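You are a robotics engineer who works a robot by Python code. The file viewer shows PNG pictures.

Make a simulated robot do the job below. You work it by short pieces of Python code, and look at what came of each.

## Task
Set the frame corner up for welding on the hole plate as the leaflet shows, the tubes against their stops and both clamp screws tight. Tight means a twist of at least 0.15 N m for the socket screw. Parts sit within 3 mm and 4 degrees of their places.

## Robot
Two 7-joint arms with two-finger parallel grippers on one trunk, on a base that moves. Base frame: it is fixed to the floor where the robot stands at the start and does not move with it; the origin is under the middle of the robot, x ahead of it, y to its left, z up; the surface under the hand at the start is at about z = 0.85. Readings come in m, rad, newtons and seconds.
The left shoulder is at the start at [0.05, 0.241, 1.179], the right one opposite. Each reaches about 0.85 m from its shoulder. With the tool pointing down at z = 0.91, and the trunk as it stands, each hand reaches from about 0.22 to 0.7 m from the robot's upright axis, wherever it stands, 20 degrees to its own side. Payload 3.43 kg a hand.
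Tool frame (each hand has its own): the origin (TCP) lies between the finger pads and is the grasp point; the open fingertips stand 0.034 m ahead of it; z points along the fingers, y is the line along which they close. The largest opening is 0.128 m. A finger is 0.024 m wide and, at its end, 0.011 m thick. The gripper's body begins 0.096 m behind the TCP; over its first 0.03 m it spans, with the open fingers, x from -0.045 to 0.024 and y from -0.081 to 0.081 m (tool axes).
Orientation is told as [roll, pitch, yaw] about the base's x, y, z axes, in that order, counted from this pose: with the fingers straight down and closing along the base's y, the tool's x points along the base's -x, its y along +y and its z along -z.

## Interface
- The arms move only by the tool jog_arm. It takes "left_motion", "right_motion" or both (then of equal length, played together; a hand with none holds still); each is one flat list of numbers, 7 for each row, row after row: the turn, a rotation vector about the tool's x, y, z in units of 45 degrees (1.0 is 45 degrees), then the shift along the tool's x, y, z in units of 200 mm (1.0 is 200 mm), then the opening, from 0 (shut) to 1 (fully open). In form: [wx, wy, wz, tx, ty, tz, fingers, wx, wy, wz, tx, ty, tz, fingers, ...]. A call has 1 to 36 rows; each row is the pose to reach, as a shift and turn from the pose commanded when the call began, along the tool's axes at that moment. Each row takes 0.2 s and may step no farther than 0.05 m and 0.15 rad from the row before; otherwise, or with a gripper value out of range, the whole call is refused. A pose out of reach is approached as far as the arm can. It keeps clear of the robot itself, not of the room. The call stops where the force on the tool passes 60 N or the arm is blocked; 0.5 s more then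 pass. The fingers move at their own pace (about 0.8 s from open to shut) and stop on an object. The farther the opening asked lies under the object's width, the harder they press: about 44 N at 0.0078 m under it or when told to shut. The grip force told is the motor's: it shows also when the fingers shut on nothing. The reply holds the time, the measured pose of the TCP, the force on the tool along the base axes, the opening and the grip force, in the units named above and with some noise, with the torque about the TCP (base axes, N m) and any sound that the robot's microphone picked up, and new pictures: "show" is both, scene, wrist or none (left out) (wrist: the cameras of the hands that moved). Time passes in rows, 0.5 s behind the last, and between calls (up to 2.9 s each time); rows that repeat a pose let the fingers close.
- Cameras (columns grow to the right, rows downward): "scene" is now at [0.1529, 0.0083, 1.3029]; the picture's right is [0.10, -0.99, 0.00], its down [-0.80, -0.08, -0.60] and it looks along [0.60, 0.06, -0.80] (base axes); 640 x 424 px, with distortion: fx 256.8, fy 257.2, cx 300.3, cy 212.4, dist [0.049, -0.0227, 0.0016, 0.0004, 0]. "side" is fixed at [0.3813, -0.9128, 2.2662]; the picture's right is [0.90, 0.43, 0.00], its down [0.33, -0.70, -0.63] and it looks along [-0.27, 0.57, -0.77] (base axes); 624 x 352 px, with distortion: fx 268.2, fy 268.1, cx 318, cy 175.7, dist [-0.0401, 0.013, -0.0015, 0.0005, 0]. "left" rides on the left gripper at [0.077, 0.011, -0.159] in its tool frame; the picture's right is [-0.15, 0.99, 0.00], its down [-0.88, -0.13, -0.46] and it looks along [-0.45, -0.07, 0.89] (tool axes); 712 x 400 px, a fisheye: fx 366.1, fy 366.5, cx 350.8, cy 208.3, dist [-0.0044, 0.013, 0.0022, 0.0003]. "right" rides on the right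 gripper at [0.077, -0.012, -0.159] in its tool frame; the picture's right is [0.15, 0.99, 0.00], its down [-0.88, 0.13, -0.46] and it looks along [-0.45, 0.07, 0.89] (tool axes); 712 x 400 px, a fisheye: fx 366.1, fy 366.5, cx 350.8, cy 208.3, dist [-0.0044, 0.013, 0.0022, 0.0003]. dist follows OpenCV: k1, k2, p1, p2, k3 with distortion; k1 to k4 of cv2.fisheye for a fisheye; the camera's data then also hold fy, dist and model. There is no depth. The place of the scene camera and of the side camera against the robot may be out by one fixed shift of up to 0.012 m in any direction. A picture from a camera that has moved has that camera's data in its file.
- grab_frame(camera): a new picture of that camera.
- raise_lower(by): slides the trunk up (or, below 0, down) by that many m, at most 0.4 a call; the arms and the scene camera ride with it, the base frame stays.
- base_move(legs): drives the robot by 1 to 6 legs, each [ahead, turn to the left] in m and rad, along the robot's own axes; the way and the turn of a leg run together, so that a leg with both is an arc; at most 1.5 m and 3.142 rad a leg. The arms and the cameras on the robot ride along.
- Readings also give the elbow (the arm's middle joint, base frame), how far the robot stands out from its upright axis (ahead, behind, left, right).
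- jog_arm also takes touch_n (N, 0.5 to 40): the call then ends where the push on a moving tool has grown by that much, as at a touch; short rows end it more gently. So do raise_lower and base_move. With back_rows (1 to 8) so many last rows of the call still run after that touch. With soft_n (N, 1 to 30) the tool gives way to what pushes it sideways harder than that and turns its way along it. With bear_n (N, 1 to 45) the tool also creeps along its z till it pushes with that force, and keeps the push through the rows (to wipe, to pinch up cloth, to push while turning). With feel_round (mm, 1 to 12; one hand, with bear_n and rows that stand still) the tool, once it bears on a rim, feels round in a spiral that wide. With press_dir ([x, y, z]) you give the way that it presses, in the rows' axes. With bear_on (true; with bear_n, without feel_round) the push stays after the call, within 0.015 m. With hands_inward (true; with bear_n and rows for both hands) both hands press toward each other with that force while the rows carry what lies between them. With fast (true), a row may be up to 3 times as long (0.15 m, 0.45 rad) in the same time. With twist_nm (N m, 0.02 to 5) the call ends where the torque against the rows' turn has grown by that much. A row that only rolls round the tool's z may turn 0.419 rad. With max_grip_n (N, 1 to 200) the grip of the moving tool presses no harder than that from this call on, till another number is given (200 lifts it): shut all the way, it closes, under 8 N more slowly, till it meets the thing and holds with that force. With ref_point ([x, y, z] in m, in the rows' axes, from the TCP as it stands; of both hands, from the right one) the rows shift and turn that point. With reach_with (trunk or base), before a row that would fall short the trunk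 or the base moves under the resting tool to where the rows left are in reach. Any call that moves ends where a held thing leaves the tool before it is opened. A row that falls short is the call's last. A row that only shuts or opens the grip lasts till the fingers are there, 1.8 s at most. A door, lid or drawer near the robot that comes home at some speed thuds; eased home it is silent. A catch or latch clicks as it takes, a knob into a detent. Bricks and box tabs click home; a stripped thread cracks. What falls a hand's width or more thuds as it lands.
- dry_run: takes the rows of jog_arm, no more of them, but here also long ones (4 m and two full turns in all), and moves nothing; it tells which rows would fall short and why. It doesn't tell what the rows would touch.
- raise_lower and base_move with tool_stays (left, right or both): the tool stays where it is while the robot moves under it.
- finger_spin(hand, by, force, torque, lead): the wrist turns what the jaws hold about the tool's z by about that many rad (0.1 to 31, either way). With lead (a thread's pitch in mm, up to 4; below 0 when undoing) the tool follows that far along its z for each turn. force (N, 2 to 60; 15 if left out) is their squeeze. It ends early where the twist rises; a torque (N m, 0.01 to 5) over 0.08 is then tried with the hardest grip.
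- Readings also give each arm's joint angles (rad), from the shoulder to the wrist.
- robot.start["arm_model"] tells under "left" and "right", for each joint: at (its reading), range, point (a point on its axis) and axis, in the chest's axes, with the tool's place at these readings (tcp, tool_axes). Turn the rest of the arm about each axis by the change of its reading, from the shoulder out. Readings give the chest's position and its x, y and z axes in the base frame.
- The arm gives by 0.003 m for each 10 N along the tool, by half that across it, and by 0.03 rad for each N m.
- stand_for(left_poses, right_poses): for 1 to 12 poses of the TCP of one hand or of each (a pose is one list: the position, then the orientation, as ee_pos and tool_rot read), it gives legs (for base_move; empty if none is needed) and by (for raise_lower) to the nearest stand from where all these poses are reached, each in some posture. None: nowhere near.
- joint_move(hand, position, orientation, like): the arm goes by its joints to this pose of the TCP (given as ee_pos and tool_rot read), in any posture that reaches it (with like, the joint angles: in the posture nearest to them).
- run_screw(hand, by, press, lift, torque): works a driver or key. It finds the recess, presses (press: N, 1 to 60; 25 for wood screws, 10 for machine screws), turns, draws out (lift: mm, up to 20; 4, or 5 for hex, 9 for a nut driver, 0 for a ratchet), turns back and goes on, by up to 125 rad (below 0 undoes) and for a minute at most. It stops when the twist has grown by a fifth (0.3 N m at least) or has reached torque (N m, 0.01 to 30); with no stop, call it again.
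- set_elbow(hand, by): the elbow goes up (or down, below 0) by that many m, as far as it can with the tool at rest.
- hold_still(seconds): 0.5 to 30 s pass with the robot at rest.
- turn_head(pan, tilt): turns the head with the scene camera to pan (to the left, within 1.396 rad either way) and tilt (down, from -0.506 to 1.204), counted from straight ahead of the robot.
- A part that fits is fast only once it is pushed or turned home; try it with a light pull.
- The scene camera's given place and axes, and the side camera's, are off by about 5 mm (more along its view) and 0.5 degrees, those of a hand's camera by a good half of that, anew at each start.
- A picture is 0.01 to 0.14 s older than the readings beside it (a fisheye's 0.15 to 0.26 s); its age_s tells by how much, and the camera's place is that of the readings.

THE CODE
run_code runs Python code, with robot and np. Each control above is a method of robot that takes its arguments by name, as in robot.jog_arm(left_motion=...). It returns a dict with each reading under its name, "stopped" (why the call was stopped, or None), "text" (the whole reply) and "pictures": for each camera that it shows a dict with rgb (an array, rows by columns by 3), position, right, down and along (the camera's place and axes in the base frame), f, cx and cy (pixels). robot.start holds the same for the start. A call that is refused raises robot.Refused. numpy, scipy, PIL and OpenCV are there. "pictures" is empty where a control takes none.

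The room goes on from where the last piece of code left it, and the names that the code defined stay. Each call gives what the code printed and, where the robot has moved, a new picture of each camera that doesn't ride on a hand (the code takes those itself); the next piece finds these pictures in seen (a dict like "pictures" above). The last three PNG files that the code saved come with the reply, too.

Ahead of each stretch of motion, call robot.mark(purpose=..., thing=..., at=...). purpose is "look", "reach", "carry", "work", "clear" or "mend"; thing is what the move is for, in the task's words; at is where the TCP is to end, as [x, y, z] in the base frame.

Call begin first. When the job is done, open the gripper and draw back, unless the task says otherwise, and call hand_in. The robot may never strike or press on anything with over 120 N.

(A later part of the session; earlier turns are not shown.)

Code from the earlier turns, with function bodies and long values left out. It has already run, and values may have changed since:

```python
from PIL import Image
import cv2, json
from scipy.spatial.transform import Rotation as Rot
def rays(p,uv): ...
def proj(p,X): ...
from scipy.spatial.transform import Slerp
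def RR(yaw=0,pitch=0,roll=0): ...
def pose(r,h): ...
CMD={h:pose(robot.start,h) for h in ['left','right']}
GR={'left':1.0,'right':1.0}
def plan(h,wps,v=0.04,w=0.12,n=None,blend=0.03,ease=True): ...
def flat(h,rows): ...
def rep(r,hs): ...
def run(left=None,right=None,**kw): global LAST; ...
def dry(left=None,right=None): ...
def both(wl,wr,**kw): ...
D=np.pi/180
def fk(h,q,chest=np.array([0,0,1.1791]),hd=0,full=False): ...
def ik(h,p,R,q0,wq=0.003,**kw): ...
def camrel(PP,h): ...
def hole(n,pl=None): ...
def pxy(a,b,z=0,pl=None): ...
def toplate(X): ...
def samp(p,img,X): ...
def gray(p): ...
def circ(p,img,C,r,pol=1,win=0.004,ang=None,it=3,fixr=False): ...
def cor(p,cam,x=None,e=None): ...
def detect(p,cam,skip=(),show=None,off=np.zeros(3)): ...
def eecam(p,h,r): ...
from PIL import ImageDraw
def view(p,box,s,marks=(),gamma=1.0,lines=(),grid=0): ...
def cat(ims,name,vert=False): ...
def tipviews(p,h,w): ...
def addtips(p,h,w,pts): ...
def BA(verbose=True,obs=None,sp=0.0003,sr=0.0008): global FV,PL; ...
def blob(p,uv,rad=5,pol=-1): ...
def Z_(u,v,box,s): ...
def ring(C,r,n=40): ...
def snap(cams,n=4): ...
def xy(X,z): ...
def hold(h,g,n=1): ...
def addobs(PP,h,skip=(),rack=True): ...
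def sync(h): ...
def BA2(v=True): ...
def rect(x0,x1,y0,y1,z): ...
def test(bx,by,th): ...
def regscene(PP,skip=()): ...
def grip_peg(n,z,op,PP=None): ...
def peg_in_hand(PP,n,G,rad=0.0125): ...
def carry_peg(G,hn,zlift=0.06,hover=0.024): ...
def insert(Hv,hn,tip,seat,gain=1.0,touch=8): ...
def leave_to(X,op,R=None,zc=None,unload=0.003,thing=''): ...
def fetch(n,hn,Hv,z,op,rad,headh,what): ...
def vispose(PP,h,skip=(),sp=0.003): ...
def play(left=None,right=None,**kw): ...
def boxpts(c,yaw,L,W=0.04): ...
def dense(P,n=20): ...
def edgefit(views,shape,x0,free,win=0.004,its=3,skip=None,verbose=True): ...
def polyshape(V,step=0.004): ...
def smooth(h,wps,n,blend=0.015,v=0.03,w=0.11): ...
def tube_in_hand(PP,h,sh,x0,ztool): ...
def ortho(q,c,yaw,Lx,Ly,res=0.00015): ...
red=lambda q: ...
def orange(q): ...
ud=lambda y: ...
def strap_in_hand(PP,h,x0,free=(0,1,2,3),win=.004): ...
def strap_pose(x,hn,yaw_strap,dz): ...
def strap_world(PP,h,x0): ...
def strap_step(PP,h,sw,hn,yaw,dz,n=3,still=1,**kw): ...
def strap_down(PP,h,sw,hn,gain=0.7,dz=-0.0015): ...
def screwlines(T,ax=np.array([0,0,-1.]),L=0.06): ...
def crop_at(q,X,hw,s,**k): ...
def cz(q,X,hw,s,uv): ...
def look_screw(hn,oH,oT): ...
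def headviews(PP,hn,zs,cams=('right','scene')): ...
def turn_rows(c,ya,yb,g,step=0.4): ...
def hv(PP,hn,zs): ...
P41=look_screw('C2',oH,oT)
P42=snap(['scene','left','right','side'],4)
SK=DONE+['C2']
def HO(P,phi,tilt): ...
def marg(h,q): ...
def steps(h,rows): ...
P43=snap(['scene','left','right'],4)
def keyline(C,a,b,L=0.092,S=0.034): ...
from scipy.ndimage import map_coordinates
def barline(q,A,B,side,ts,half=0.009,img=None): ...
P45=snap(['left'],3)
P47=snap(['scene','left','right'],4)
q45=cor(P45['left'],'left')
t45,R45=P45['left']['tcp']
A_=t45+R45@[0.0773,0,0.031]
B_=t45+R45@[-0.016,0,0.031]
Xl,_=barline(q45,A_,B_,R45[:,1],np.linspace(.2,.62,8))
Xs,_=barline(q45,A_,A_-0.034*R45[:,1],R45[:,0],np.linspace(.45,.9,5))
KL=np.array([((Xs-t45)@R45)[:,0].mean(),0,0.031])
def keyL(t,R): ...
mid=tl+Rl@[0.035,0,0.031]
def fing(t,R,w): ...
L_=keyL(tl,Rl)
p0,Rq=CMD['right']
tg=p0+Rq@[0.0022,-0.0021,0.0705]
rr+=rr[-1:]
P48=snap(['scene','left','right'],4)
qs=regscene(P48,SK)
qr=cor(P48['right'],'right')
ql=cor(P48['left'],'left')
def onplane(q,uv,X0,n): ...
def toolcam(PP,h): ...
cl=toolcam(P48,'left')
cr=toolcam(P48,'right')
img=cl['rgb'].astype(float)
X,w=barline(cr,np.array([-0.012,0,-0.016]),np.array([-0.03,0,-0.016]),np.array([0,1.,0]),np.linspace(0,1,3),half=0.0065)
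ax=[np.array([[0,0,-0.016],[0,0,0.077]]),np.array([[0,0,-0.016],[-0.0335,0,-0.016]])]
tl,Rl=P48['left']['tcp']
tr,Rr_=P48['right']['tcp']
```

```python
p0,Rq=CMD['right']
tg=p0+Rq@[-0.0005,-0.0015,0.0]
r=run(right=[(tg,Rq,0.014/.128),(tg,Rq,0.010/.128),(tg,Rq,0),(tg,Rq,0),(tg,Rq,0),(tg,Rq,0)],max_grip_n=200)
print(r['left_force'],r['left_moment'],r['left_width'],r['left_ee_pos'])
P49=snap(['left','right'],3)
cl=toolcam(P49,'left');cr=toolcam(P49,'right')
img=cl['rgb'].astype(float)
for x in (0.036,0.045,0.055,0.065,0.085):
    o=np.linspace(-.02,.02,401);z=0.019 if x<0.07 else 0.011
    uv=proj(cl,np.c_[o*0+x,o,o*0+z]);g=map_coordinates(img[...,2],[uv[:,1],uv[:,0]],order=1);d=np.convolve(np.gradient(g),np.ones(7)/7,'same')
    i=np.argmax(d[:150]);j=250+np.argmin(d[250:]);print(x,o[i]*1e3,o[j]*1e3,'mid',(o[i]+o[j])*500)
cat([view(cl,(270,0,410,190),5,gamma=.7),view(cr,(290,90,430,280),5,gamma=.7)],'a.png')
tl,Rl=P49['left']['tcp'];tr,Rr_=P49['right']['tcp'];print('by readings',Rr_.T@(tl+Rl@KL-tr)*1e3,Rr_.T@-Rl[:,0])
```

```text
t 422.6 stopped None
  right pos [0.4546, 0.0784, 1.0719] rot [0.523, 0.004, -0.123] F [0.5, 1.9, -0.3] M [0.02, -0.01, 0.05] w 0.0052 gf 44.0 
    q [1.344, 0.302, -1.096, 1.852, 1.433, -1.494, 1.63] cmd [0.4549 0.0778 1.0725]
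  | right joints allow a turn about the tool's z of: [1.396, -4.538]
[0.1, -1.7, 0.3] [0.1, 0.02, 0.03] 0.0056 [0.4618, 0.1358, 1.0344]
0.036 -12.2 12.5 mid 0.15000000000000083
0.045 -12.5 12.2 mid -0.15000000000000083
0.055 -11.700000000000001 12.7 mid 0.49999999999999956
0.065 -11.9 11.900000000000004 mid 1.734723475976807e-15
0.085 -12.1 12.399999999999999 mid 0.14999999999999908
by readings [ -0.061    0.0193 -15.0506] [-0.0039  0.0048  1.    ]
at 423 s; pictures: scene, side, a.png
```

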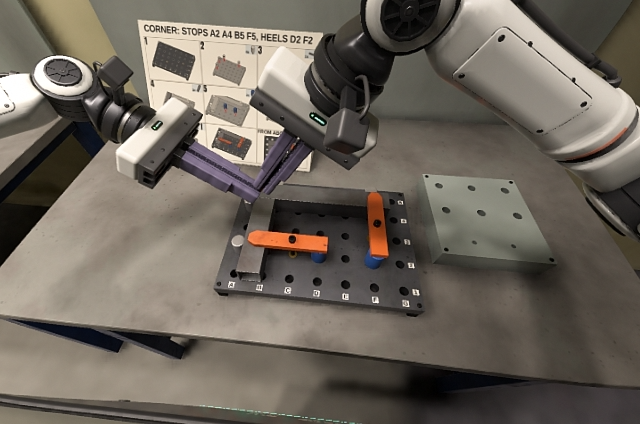

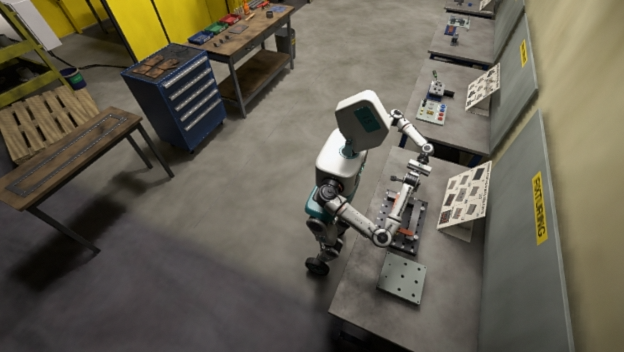

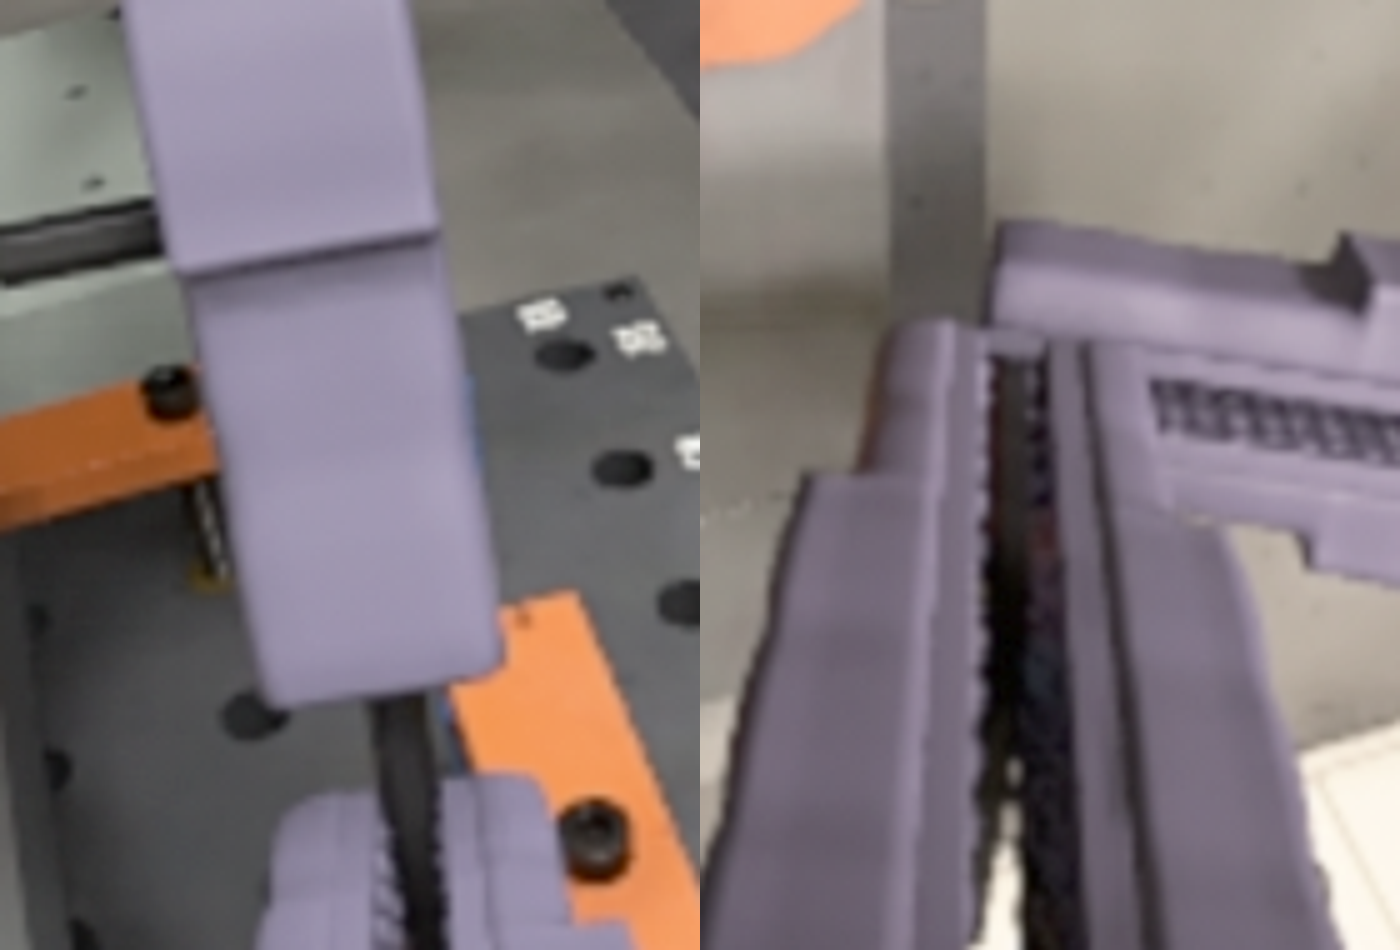

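```python
HAND=dict(left=CMD['left'],right=CMD['right'],lread=P49['left']['tcp'],rread=P49['right']['tcp'])
p0,Rq=CMD['left'];back=p0-0.075*Rq[:,2]
robot.mark(purpose='clear',thing='hex key',at=[float(x) for x in back])
rows=[(p0,Rq,0.024/.128)]*3;GR['left']=0.024/.128
rows+=smooth('left',[(back,Rq,0.024)],6)
r=run(left=rows)
TIP=0.078
C2t=hole('C2').copy();C2t[2]=0.9495
Rv=RR(25*D)
tgt=C2t+[0,0,TIP+0.011]
p0,Rq=CMD['right']
rr=smooth('right',[(tgt+[0.004,0.004,0.02],Slerp([0,1],Rot.from_matrix([Rq,Rv]))(0.9).as_matrix(),0.0),(tgt,Rv,0.0)],12,blend=0.012);rr+=rr[-1:]
for a_ in rr: print(np.round(a_[0]+a_[1][:,2]*TIP,4),end=' ')
steps('right',rr);dry(right=rr)
robot.mark(purpose='carry',thing='hex key',at=[float(x) for x in tgt])
r=run(right=rr)
P50=snap(['scene','left','right'],4)
vispose(P50,'right',SK);vispose(P50,'left',SK)
qs=regscene(P50,SK);qr=cor(P50['right'],'right');ql=cor(P50['left'],'left')
tr,Rr_=P50['vis_right'];axl=[np.array([tr+Rr_@[0,0,0.034],tr+Rr_@[0,0,TIP]]),ring(C2t,0.0065)]
cat([crop_at(q,C2t+[0,0,.01],30,8,gamma=.6,lines=axl) for q in (qr,ql,qs)],'a.png')
cat([Image.fromarray(P50['left']['rgb']),Image.fromarray(P50['right']['rgb'])],'b.png',True)
```

```text
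t 425.4 stopped None
  left pos [0.4688, 0.2018, 1.0748] rot [-0.004, 1.046, 1.442] F [0.1, 0.2, 0.9] M [0.02, 0.06, 0.02] w 0.0234 gf 0.0 
    q [1.419, 1.168, -1.422, 1.672, 2.527, -1.285, 1.756] cmd [0.4712 0.2011 1.073 ]
  | left joints allow a turn about the tool's z of: [5.061, -1.396]
[0.4589 0.1159 1.0045] [0.457  0.1131 1.003 ] [0.4531 0.1073 0.9998] [0.4485 0.0996 0.9961] [0.4443 0.092  0.9927] [0.4403 0.084  0.9894] [0.4367 0.0759 0.9865] [0.4334 0.0679 0.9839] [0.4303 0.0598 0.9815] [0.4276 0.0528 0.9719] [0.4261 0.0492 0.963 ] [0.4257 0.0482 0.9605] [0.4257 0.0482 0.9605] right max step 0.01039549280563321 0.08983534594570106
dry: every row is in reach
t 428.1 stopped None
  right pos [0.4247, 0.0496, 1.0376] rot [-0.003, 0.0, 0.436] F [-0.1, 0.3, 0.4] M [0.02, 0.0, 0.0] w 0.0052 gf 43.6 
    q [1.51, 0.086, -1.299, 1.676, 1.534, -1.843, 1.178] cmd [0.4257 0.0482 1.0385]
  | right joints allow a turn about the tool's z of: [1.745, -4.189]
vis right 9 marks; tcp [0.4258 0.0496 1.0382] rot [ 0.0001 -0.0013  0.4338] minus reading mm [ 1.1 -0.   0.6]
vis left 6 marks; tcp [0.469  0.1994 1.0725] rot [-0.0027  1.0466  1.4431] minus reading mm [ 0.3 -2.1 -1.9]
scene 10 [-0.1  0.5 -0.4 -0.6 -0.3 -1. ]
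at 428 s; pictures: scene, side, a.png, b.png
```

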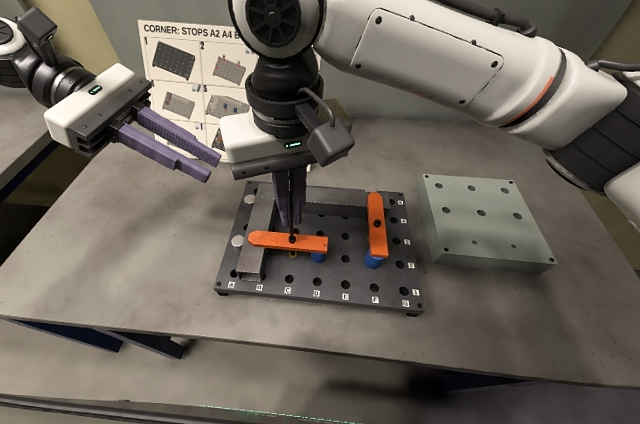

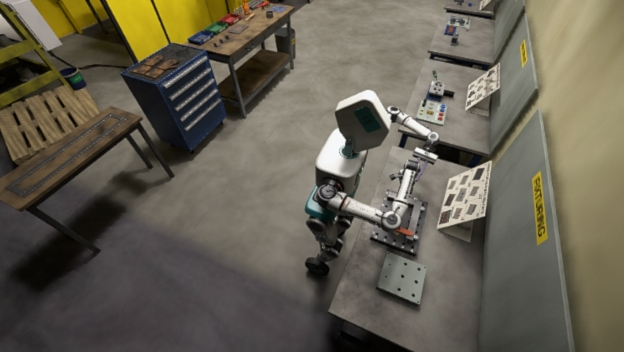

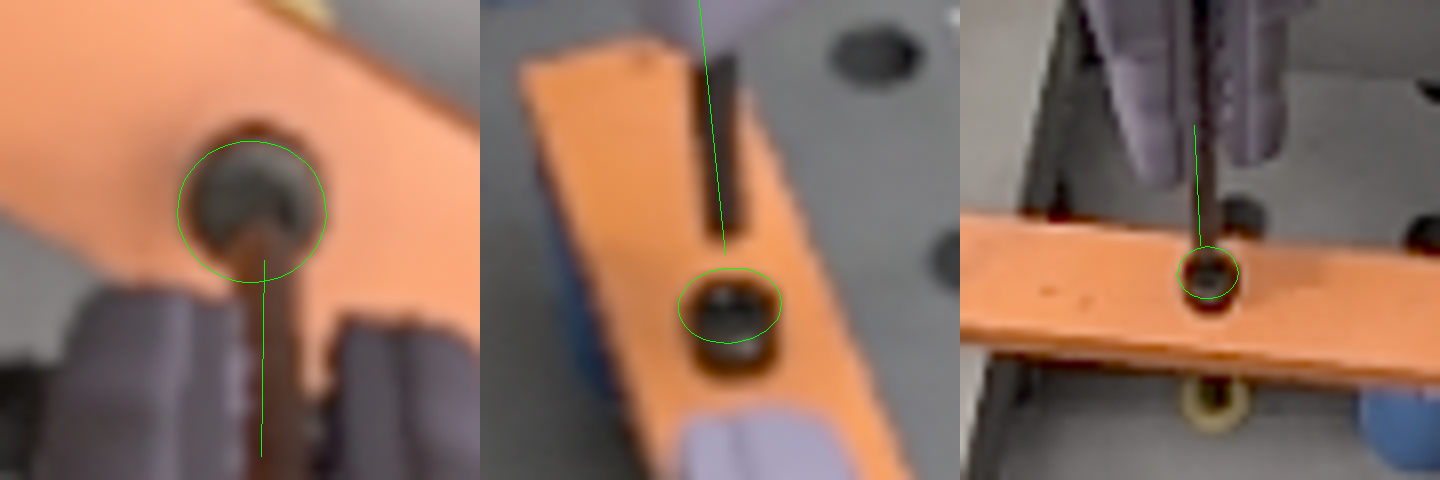

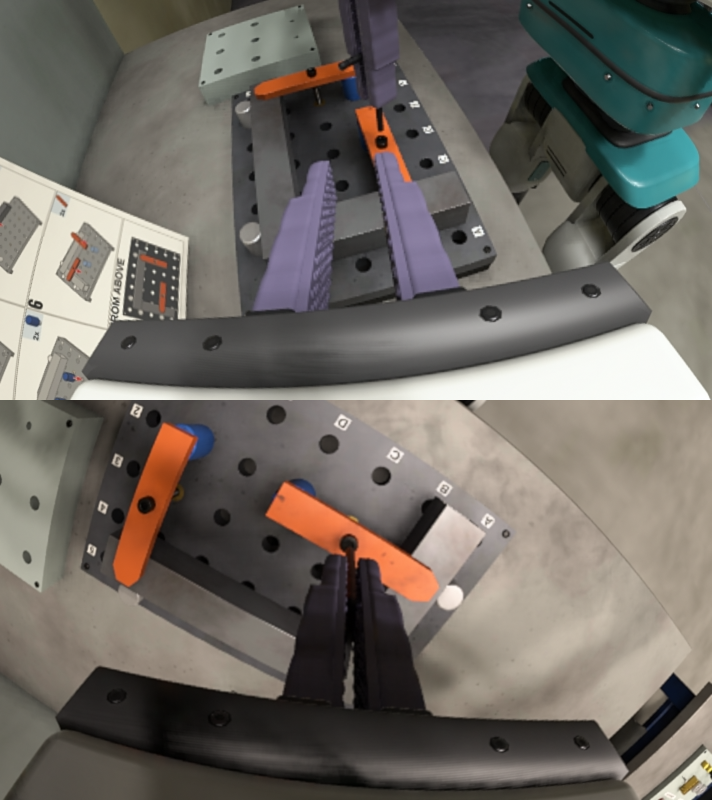

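```python
CMD['right']=P50['vis_right'];p0,Rq=CMD['right']
tg=p0+[0,-0.0011,-0.005]
robot.mark(purpose='work',thing='clamp screw at C2',at=[float(tg[0]),float(tg[1]),float(0.9495+TIP-0.004)])
r=run(right=[((p0+tg)/2,Rq,0),(tg,Rq,0)])
r=robot.run_screw(hand='right',by=6,press=10,lift=5,torque=0.3)
print(r['text'])
LAST=r;sync('right')
P51=snap(['scene','left','right'],4)
vispose(P51,'right',SK);vispose(P51,'left',SK)
qs=regscene(P51,SK);qr=cor(P51['right'],'right');ql=cor(P51['left'],'left')
tr,Rr_=P51['vis_right'];axl=[np.array([tr+Rr_@[0,0,0.034],tr+Rr_@[0,0,TIP]]),ring(C2t,0.0065)]
print('tip',tr+Rr_@[0,0,TIP])
cat([crop_at(q,C2t+[0,0,.01],30,8,gamma=.6,lines=axl) for q in (qr,ql,qs)],'a.png')
cat([Image.fromarray(P51['left']['rgb']),Image.fromarray(P51['right']['rgb'])],'b.png',True)
```

```text
t 428.8 stopped None
  right pos [0.4258, 0.0472, 1.0336] rot [-0.001, 0.001, 0.436] F [0.1, 0.5, -0.4] M [0.01, 0.0, 0.04] w 0.0052 gf 44.2 
    q [1.499, 0.094, -1.304, 1.686, 1.527, -1.836, 1.178] cmd [0.4258 0.0485 1.0332]
  | right joints allow a turn about the tool's z of: [1.745, -4.189]
time_s: 491.6
left_ee_pos: [0.4687, 0.2015, 1.0744]
left_tool_rot: [-0.002, 1.046, 1.444]
left_force: [0.0, 0.7, -0.1]
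left_mean force: [-0.05, -0.11, -0.01]
left_moment: [0.04, -0.02, -0.03]
left_width: 0.0234
left_grasp_force: 0.1
left_joint angles: [1.433, 1.168, -1.428, 1.672, 2.532, -1.29, 1.765]
left_elbow: [0.2175, 0.5186, 1.1859]
right_ee_pos: [0.4254, 0.0435, 1.0243]
right_tool_rot: [0.004, -0.032, 2.26]
right_force: [-0.7, 1.2, -0.3]
right_mean force: [0.02, -0.15, 3.79]
right_moment: [0.0, -0.01, 0.02]
right_width: 0.0052
right_grasp_force: 44.2
right_joint angles: [1.491, 0.122, -1.307, 1.695, 1.545, -1.81, -0.66]
right_elbow: [0.4175, -0.2506, 1.1825]
trunk travel left (down, up): [-0.374, 0.027]
robot x, y, heading: [0.0457, -0.0043, 0.038]
stands out: [0.515, 0.28, 0.581, 0.313]
chest position: [0.049, -0.0048, 1.2031]
chest axes: [[0.9993, 0.0374, 0.0], [-0.0374, 0.9993, 0.0], [0.0, 0.0, 1.0]]
head pan, tilt: [0.099, 0.929]
turned: 0.0
stopped: the bit has found no recess
vis right 7 marks; tcp [0.4236 0.0438 1.0246] rot [ 0.0043 -0.0323  2.2412] minus reading mm [-1.8  0.3  0.3]
vis left 7 marks; tcp [0.4689 0.1993 1.0727] rot [-0.0023  1.0459  1.4435] minus reading mm [ 0.2 -2.2 -1.7]
scene 9 [-0.   0.4 -0.7 -0.2 -0.3 -1.1]
tip [0.4217 0.0455 0.9466]
at 492 s; pictures: scene, side, a.png, b.png
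```

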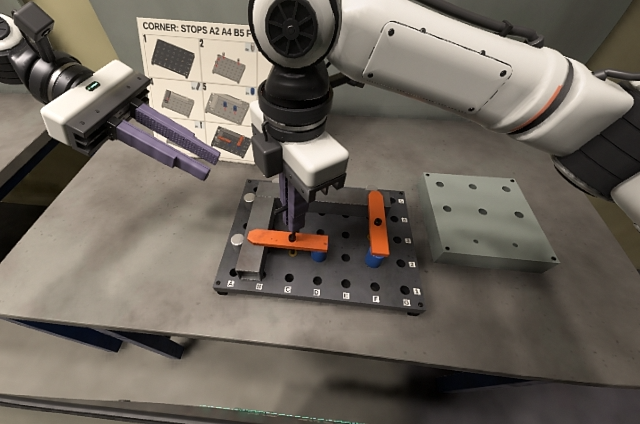

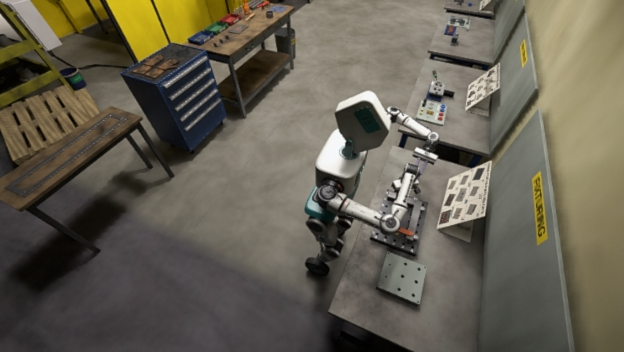

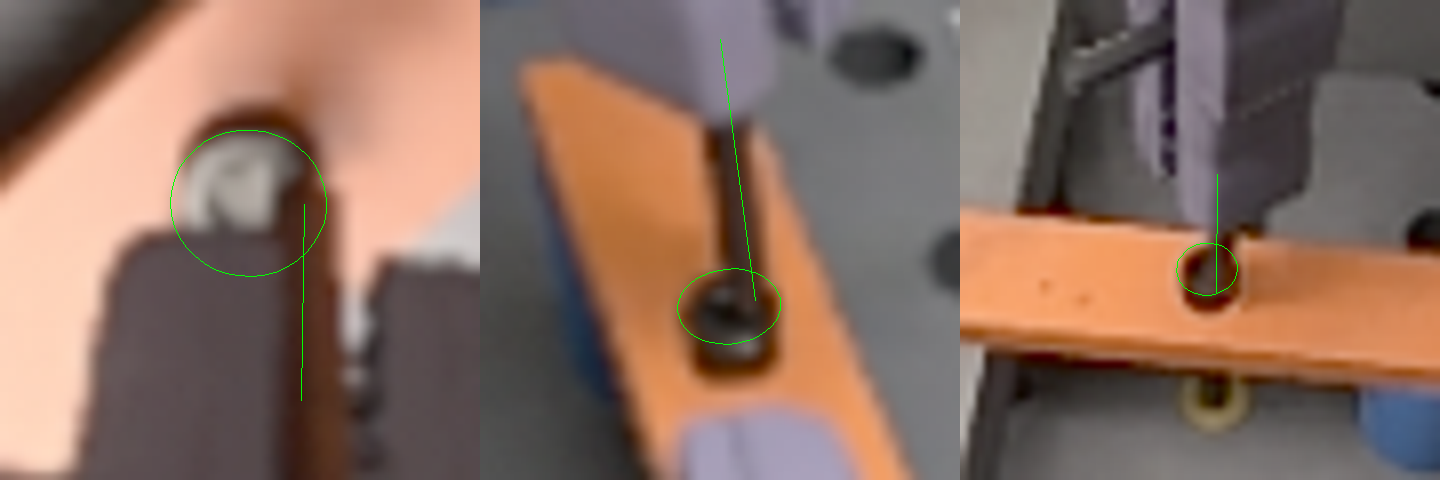

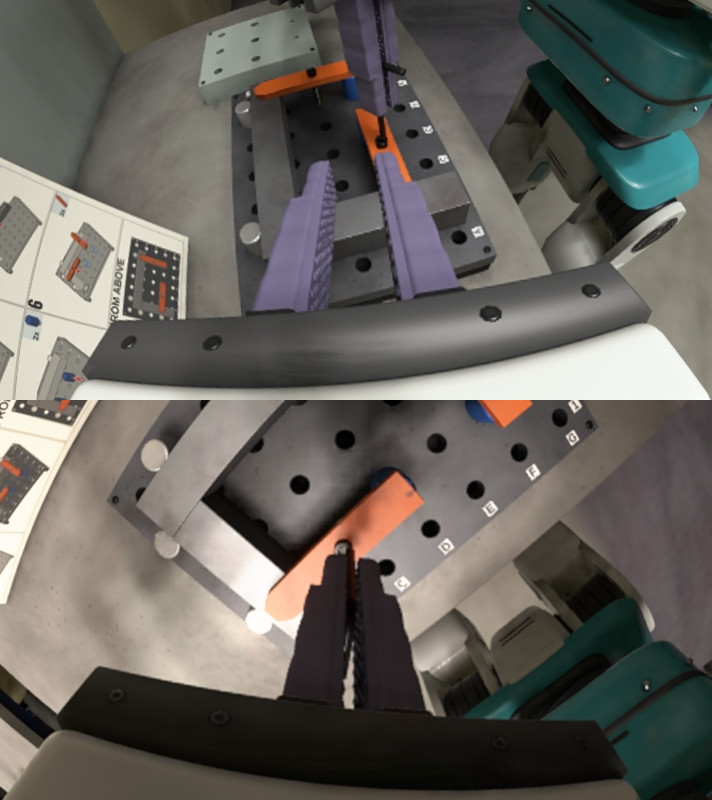

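```python
P52=snap(['left','right'],12)
vispose(P52,'right',SK);vispose(P52,'left',SK)
def zoom(p,c,hw,s,gamma=.6):
    a=p['rgb'].astype(np.float32)/255
    M=np.array([[1/s,0,c[0]-hw],[0,1/s,c[1]-hw]],np.float32)
    o=cv2.warpAffine(a,M,(int(2*hw*s),int(2*hw*s)),flags=cv2.INTER_LANCZOS4|cv2.WARP_INVERSE_MAP)
    return Image.fromarray((np.clip(o,0,1)**gamma*255).astype(np.uint8))
cat([cat([zoom(P50['right'],(350,148),20,12),zoom(P52['right'],(350,148),20,12),zoom(P42['right'],(350,177),20,12)],None),
     cat([zoom(P50['left'],(381,132),20,12),zoom(P52['left'],(381,132),20,12),zoom(P47['left'],(388,168),20,12)],None)],'a.png',True)
```

```text
vis right 7 marks; tcp [0.4236 0.0438 1.0246] rot [ 0.0043 -0.0323  2.2412] minus reading mm [-1.8  0.3  0.3]
vis left 6 marks; tcp [0.4689 0.1992 1.0726] rot [-0.0021  1.0458  1.4436] minus reading mm [ 0.2 -2.3 -1.8]
at 492 s; pictures: a.png
```

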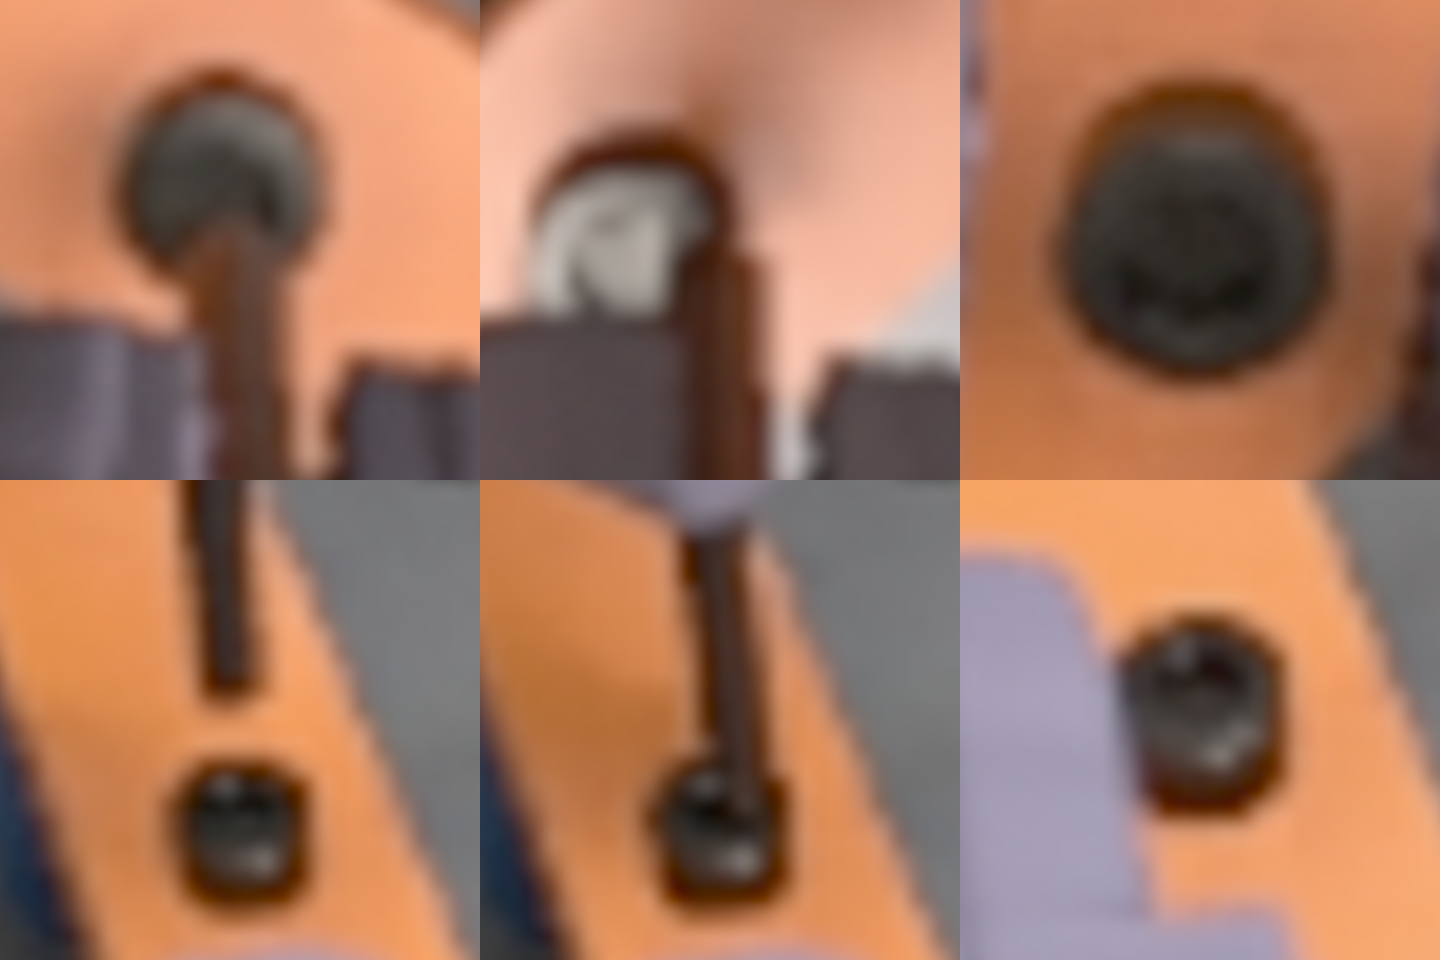

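```python
def keyR(t,R,zc=-0.015,x0=0,tilt=0):
    d=R@[np.sin(tilt),0,np.cos(tilt)];s=R@[-np.cos(tilt),0,np.sin(tilt)]
    return keyline(t+R@[x0,0,zc],d,s,0.093,0.0335)
ims=[]
for PP,PS in ((P50,P50),(P52,P51)):
    tr,Rr_=PP['vis_right'];ql=cor(PP['left'],'left');qs=cor(PS['scene'],'scene')
    L_=keyR(tr,Rr_)+fing(tr,Rr_,0.0052)
    ims.append(cat([view(ql,(330,40,420,160),6,gamma=.6,lines=L_),crop_at(qs,tr+[0,0,-.03],36,10,gamma=.6,lines=L_)],None))
cat(ims,'a.png',True)
```

```text
at 492 s; pictures: a.png
```

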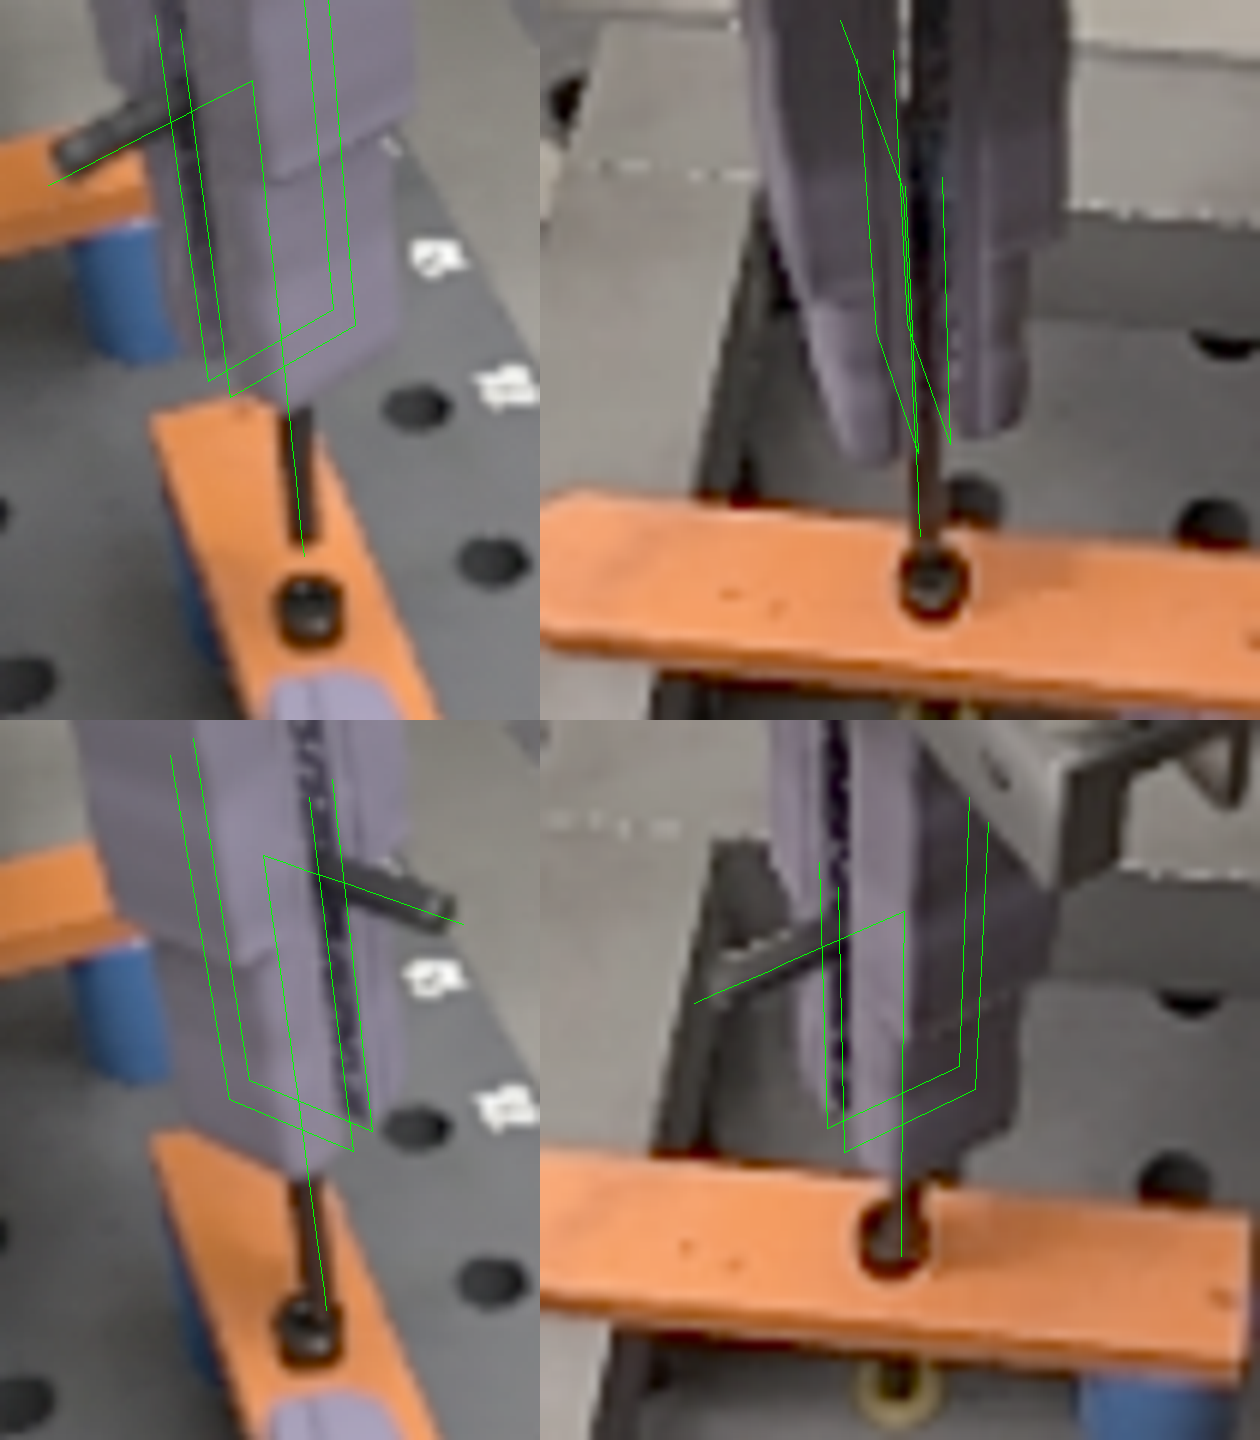

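```python
def orth(q,C,hw=0.008,res=0.00004,ch=2):
    a=np.arange(-hw,hw,res);X=np.array(C)+a[None,:,None]*np.array([0,-1,0])+a[:,None,None]*np.array([-1,0,0])
    uv=proj(q,X.reshape(-1,3)).reshape(X.shape[:2]+(2,)).astype(np.float32)
    g=q['rgb'].astype(np.float32);g=g[...,1:].mean(2)
    return cv2.remap(g,uv[...,0],uv[...,1],cv2.INTER_LANCZOS4)
def st(g,lo=None,hi=None):
    n=g.shape[0];c=g[n//2-110:n//2+110,n//2-110:n//2+110]
    lo=c.min() if lo is None else lo;hi=np.percentile(c,92) if hi is None else hi
    return Image.fromarray((np.clip((g-lo)/(hi-lo),0,1)*255).astype(np.uint8)).convert('RGB')
C2t=hole('C2').copy();C2t[2]=0.9488
L1=[(P41,'right'),(P42,'right'),(P43,'right'),(P47,'right'),(P48,'right'),(P49,'right'),(P50,'right'),(P52,'right'),(P47,'left'),(P48,'left'),(P50,'left'),(P52,'left')]
vispose(P49,'right',SK)
ims=[st(orth(cor(PP[c],c),C2t)) for PP,c in L1]
cat([cat(ims[:4],None),cat(ims[4:8],None),cat(ims[8:],None)],'a.png',True)
```

```text
vis right 9 marks; tcp [0.4549 0.0789 1.0721] rot [ 0.5251  0.0052 -0.1235] minus reading mm [0.3 0.5 0.2]
at 492 s; pictures: a.png
```

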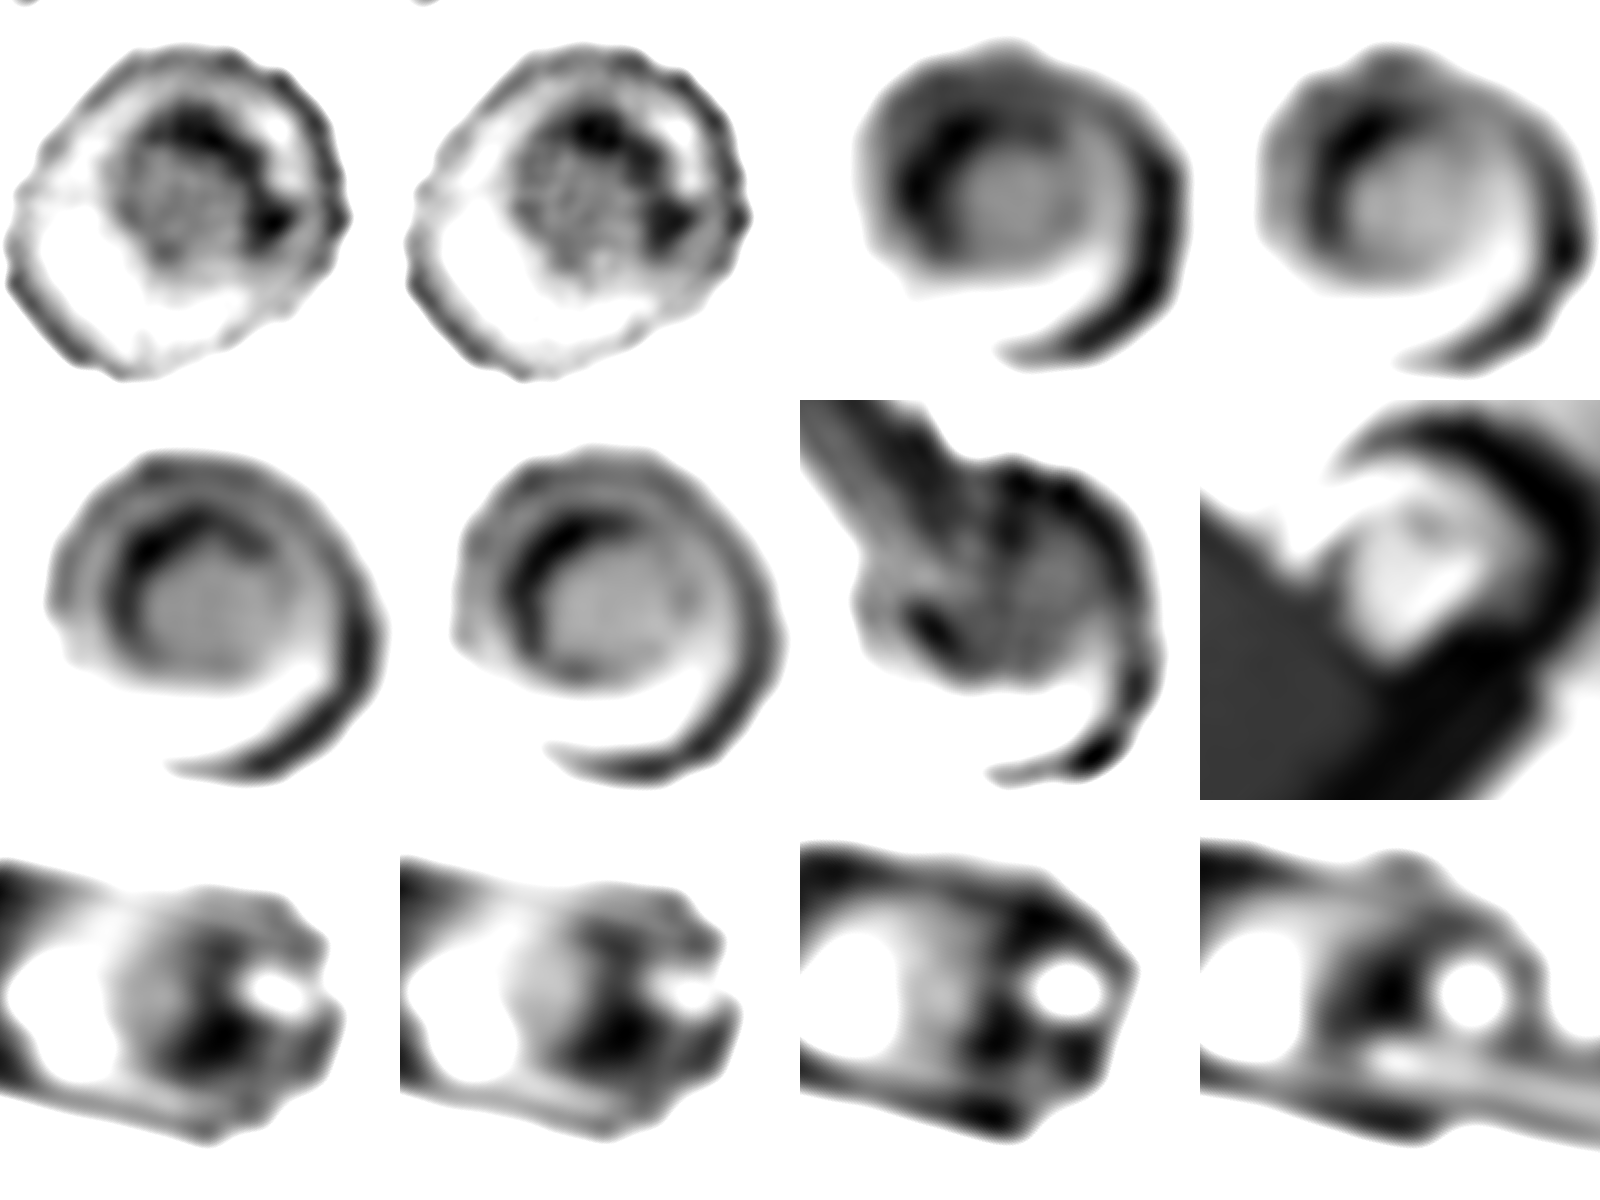

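```python
TIP=0.0765
CMD['right']=P52['vis_right'];p0,Rq=CMD['right'];tip0=p0+Rq[:,2]*TIP;print('tip',tip0)
Rv=RR(124*D)
tipg=C2t+[0,0,0.005]+Rv@[-0.0055,0.002,0]
def tiprow(tp,R): return (np.array(tp)-R[:,2]*TIP,R,0.0)
Rm=Slerp([0,1],Rot.from_matrix([Rq,Rv]))
rows=[tiprow(tip0+[0,0,.002],Rq),tiprow(tip0*.7+tipg*.3+[0,0,.003],Rm(.4).as_matrix()),tiprow(tip0*.25+tipg*.75+[0,0,.001],Rm(.8).as_matrix()),tiprow(tipg,Rv),tiprow(tipg,Rv)]
robot.mark(purpose='mend',thing='hex key',at=[float(x) for x in rows[-1][0]])
r=run(right=rows)
P53=snap(['right','left'],12)
vispose(P53,'right',SK);vispose(P53,'left',SK)
tr,Rr_=P53['vis_right'];print('tip',tr+Rr_[:,2]*TIP)
qr=cor(P53['right'],'right')
g=orth(qr,C2t,0.009,0.00002)
cat([zoom(P53['right'],proj(qr,C2t)[0],20,20,.8),Image.fromarray(np.clip((g-g.min())/(np.percentile(g[250:650,250:650],99)-g.min())*255,0,255).astype(np.uint8)).convert('RGB')],'a.png')
```

```text
tip [0.4218 0.0455 0.9481]
t 492.7 stopped None
  right pos [0.4215, 0.0531, 1.0288] rot [-0.003, 0.004, 2.18] F [0.3, 0.0, 0.2] M [-0.01, 0.02, 0.02] w 0.0052 gf 43.9 
    q [1.515, 0.077, -1.316, 1.679, 1.536, -1.827, -0.553] cmd [0.421  0.0516 1.0303]
  | right joints allow a turn about the tool's z of: [3.491, -2.443]
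vis right 7 marks; tcp [0.4207 0.0521 1.0295] rot [-0.0033  0.0029  2.1891] minus reading mm [-0.8 -1.   0.7]
vis left 6 marks; tcp [0.4691 0.1993 1.0724] rot [-0.0017  1.0467  1.4444] minus reading mm [ 0.5 -2.3 -2.1]
tip [0.421  0.0521 0.953 ]
at 493 s; pictures: scene, side, a.png
```

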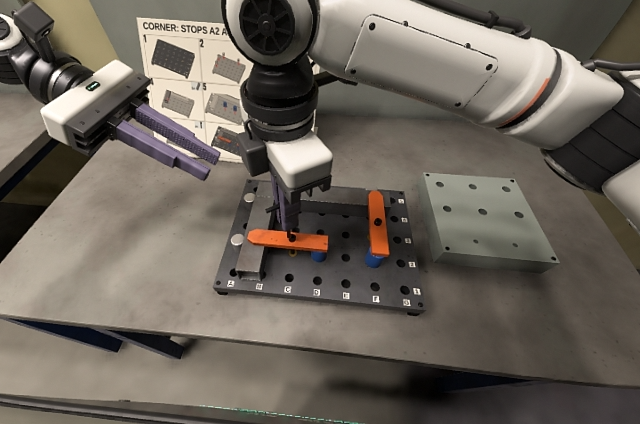

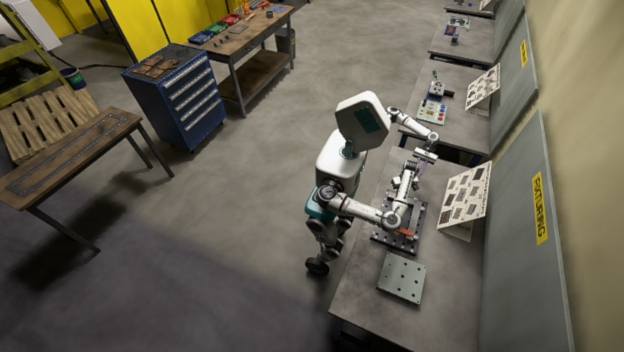

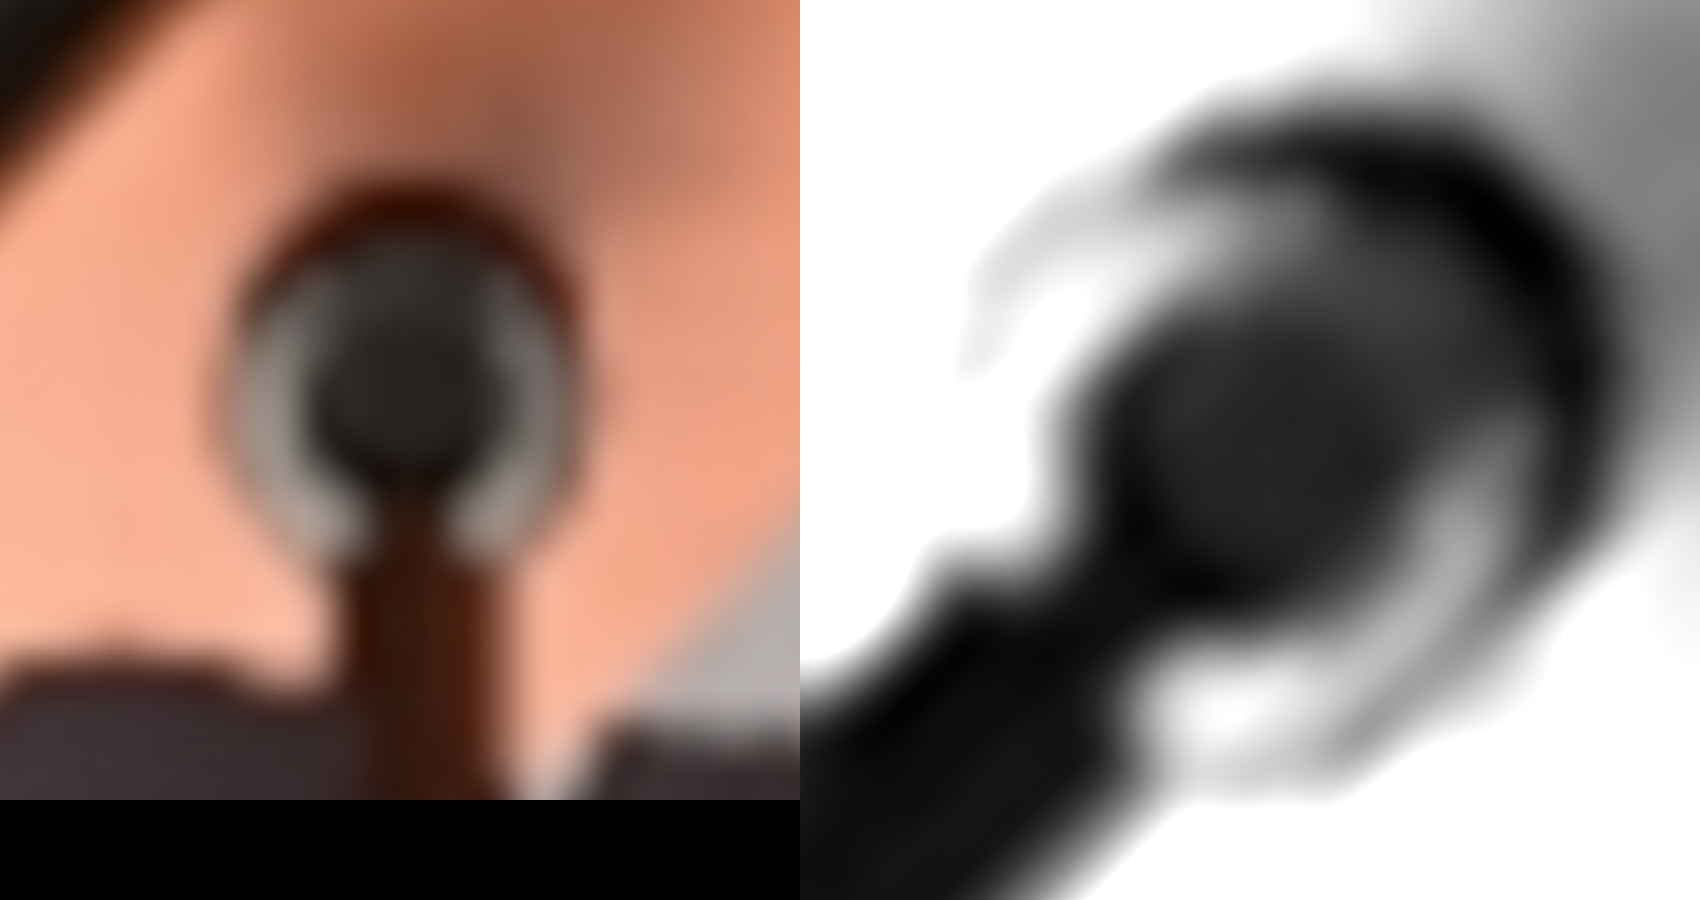

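```python
lo=g[250:650,250:650].min()
im1=Image.fromarray(np.clip((g-lo)/28*255,0,255).astype(np.uint8)).convert('RGB')
# trace the rim
cx,cy=460,450;out=[]
for th in range(0,360,10):
    rr_=np.arange(100,260);u=cx-rr_*np.sin(th*D);v=cy-rr_*np.cos(th*D)
    s=map_coordinates(g,[v,u],order=1);d=np.convolve(np.gradient(s),np.ones(15)/15,'same');k=np.argmax(d[8:-8])+8
    out.append((th,rr_[k]/50,round(d[k],2)))
print(out)
im2=Image.fromarray(np.clip((g-lo)/150*255,0,255).astype(np.uint8)).convert('RGB');d=ImageDraw.Draw(im2)
for th,r_,_ in out:
    u=cx-50*r_*np.sin(th*D);v=cy-50*r_*np.cos(th*D);d.ellipse([u-3,v-3,u+3,v+3],fill=(255,0,0))
cat([im1,im2],'a.png')
```

```text
[(0, np.float64(3.1), np.float64(0.44)), (10, np.float64(3.14), np.float64(0.61)), (20, np.float64(3.52), np.float64(0.84)), (30, np.float64(3.5), np.float64(1.16)), (40, np.float64(3.44), np.float64(1.39)), (50, np.float64(3.54), np.float64(1.53)), (60, np.float64(3.62), np.float64(1.57)), (70, np.float64(3.76), np.float64(1.48)), (80, np.float64(4.04), np.float64(1.35)), (90, np.float64(3.88), np.float64(1.41)), (100, np.float64(3.96), np.float64(1.41)), (110, np.float64(3.88), np.float64(1.09)), (120, np.float64(3.98), np.float64(0.49)), (130, np.float64(3.4), np.float64(0.08)), (140, np.float64(3.62), np.float64(0.06)), (150, np.float64(4.08), np.float64(0.45)), (160, np.float64(4.06), np.float64(1.09)), (170, np.float64(3.96), np.float64(1.32)), (180, np.float64(3.94), np.float64(1.38)), (190, np.float64(3.94), np.float64(1.17)), (200, np.float64(3.7), np.float64(0.89)), (210, np.float64(3.66), np.float64(0.83)), (220, np.float64(3.72), np.float64(0.82)), (230, np.float64(3.56), np.float64(0.76)), (240, np.float64(3.38), np.float64(0.78)), (250, np.float64(3.26), np.float64(0.8)), (260, np.float64(3.34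), np.float64(0.62)), (270, np.float64(3.36), np.float64(0.36)), (280, np.float64(3.08), np.float64(0.15)), (290, np.float64(2.64), np.float64(0.12)), (300, np.float64(2.62), np.float64(0.12)), (310, np.float64(2.92), np.float64(0.12)), (320, np.float64(2.82), np.float64(0.16)), (330, np.float64(2.7), np.float64(0.21)), (340, np.float64(2.84), np.float64(0.25)), (350, np.float64(3.3), np.float64(0.31))]
at 493 s; pictures: a.png
```

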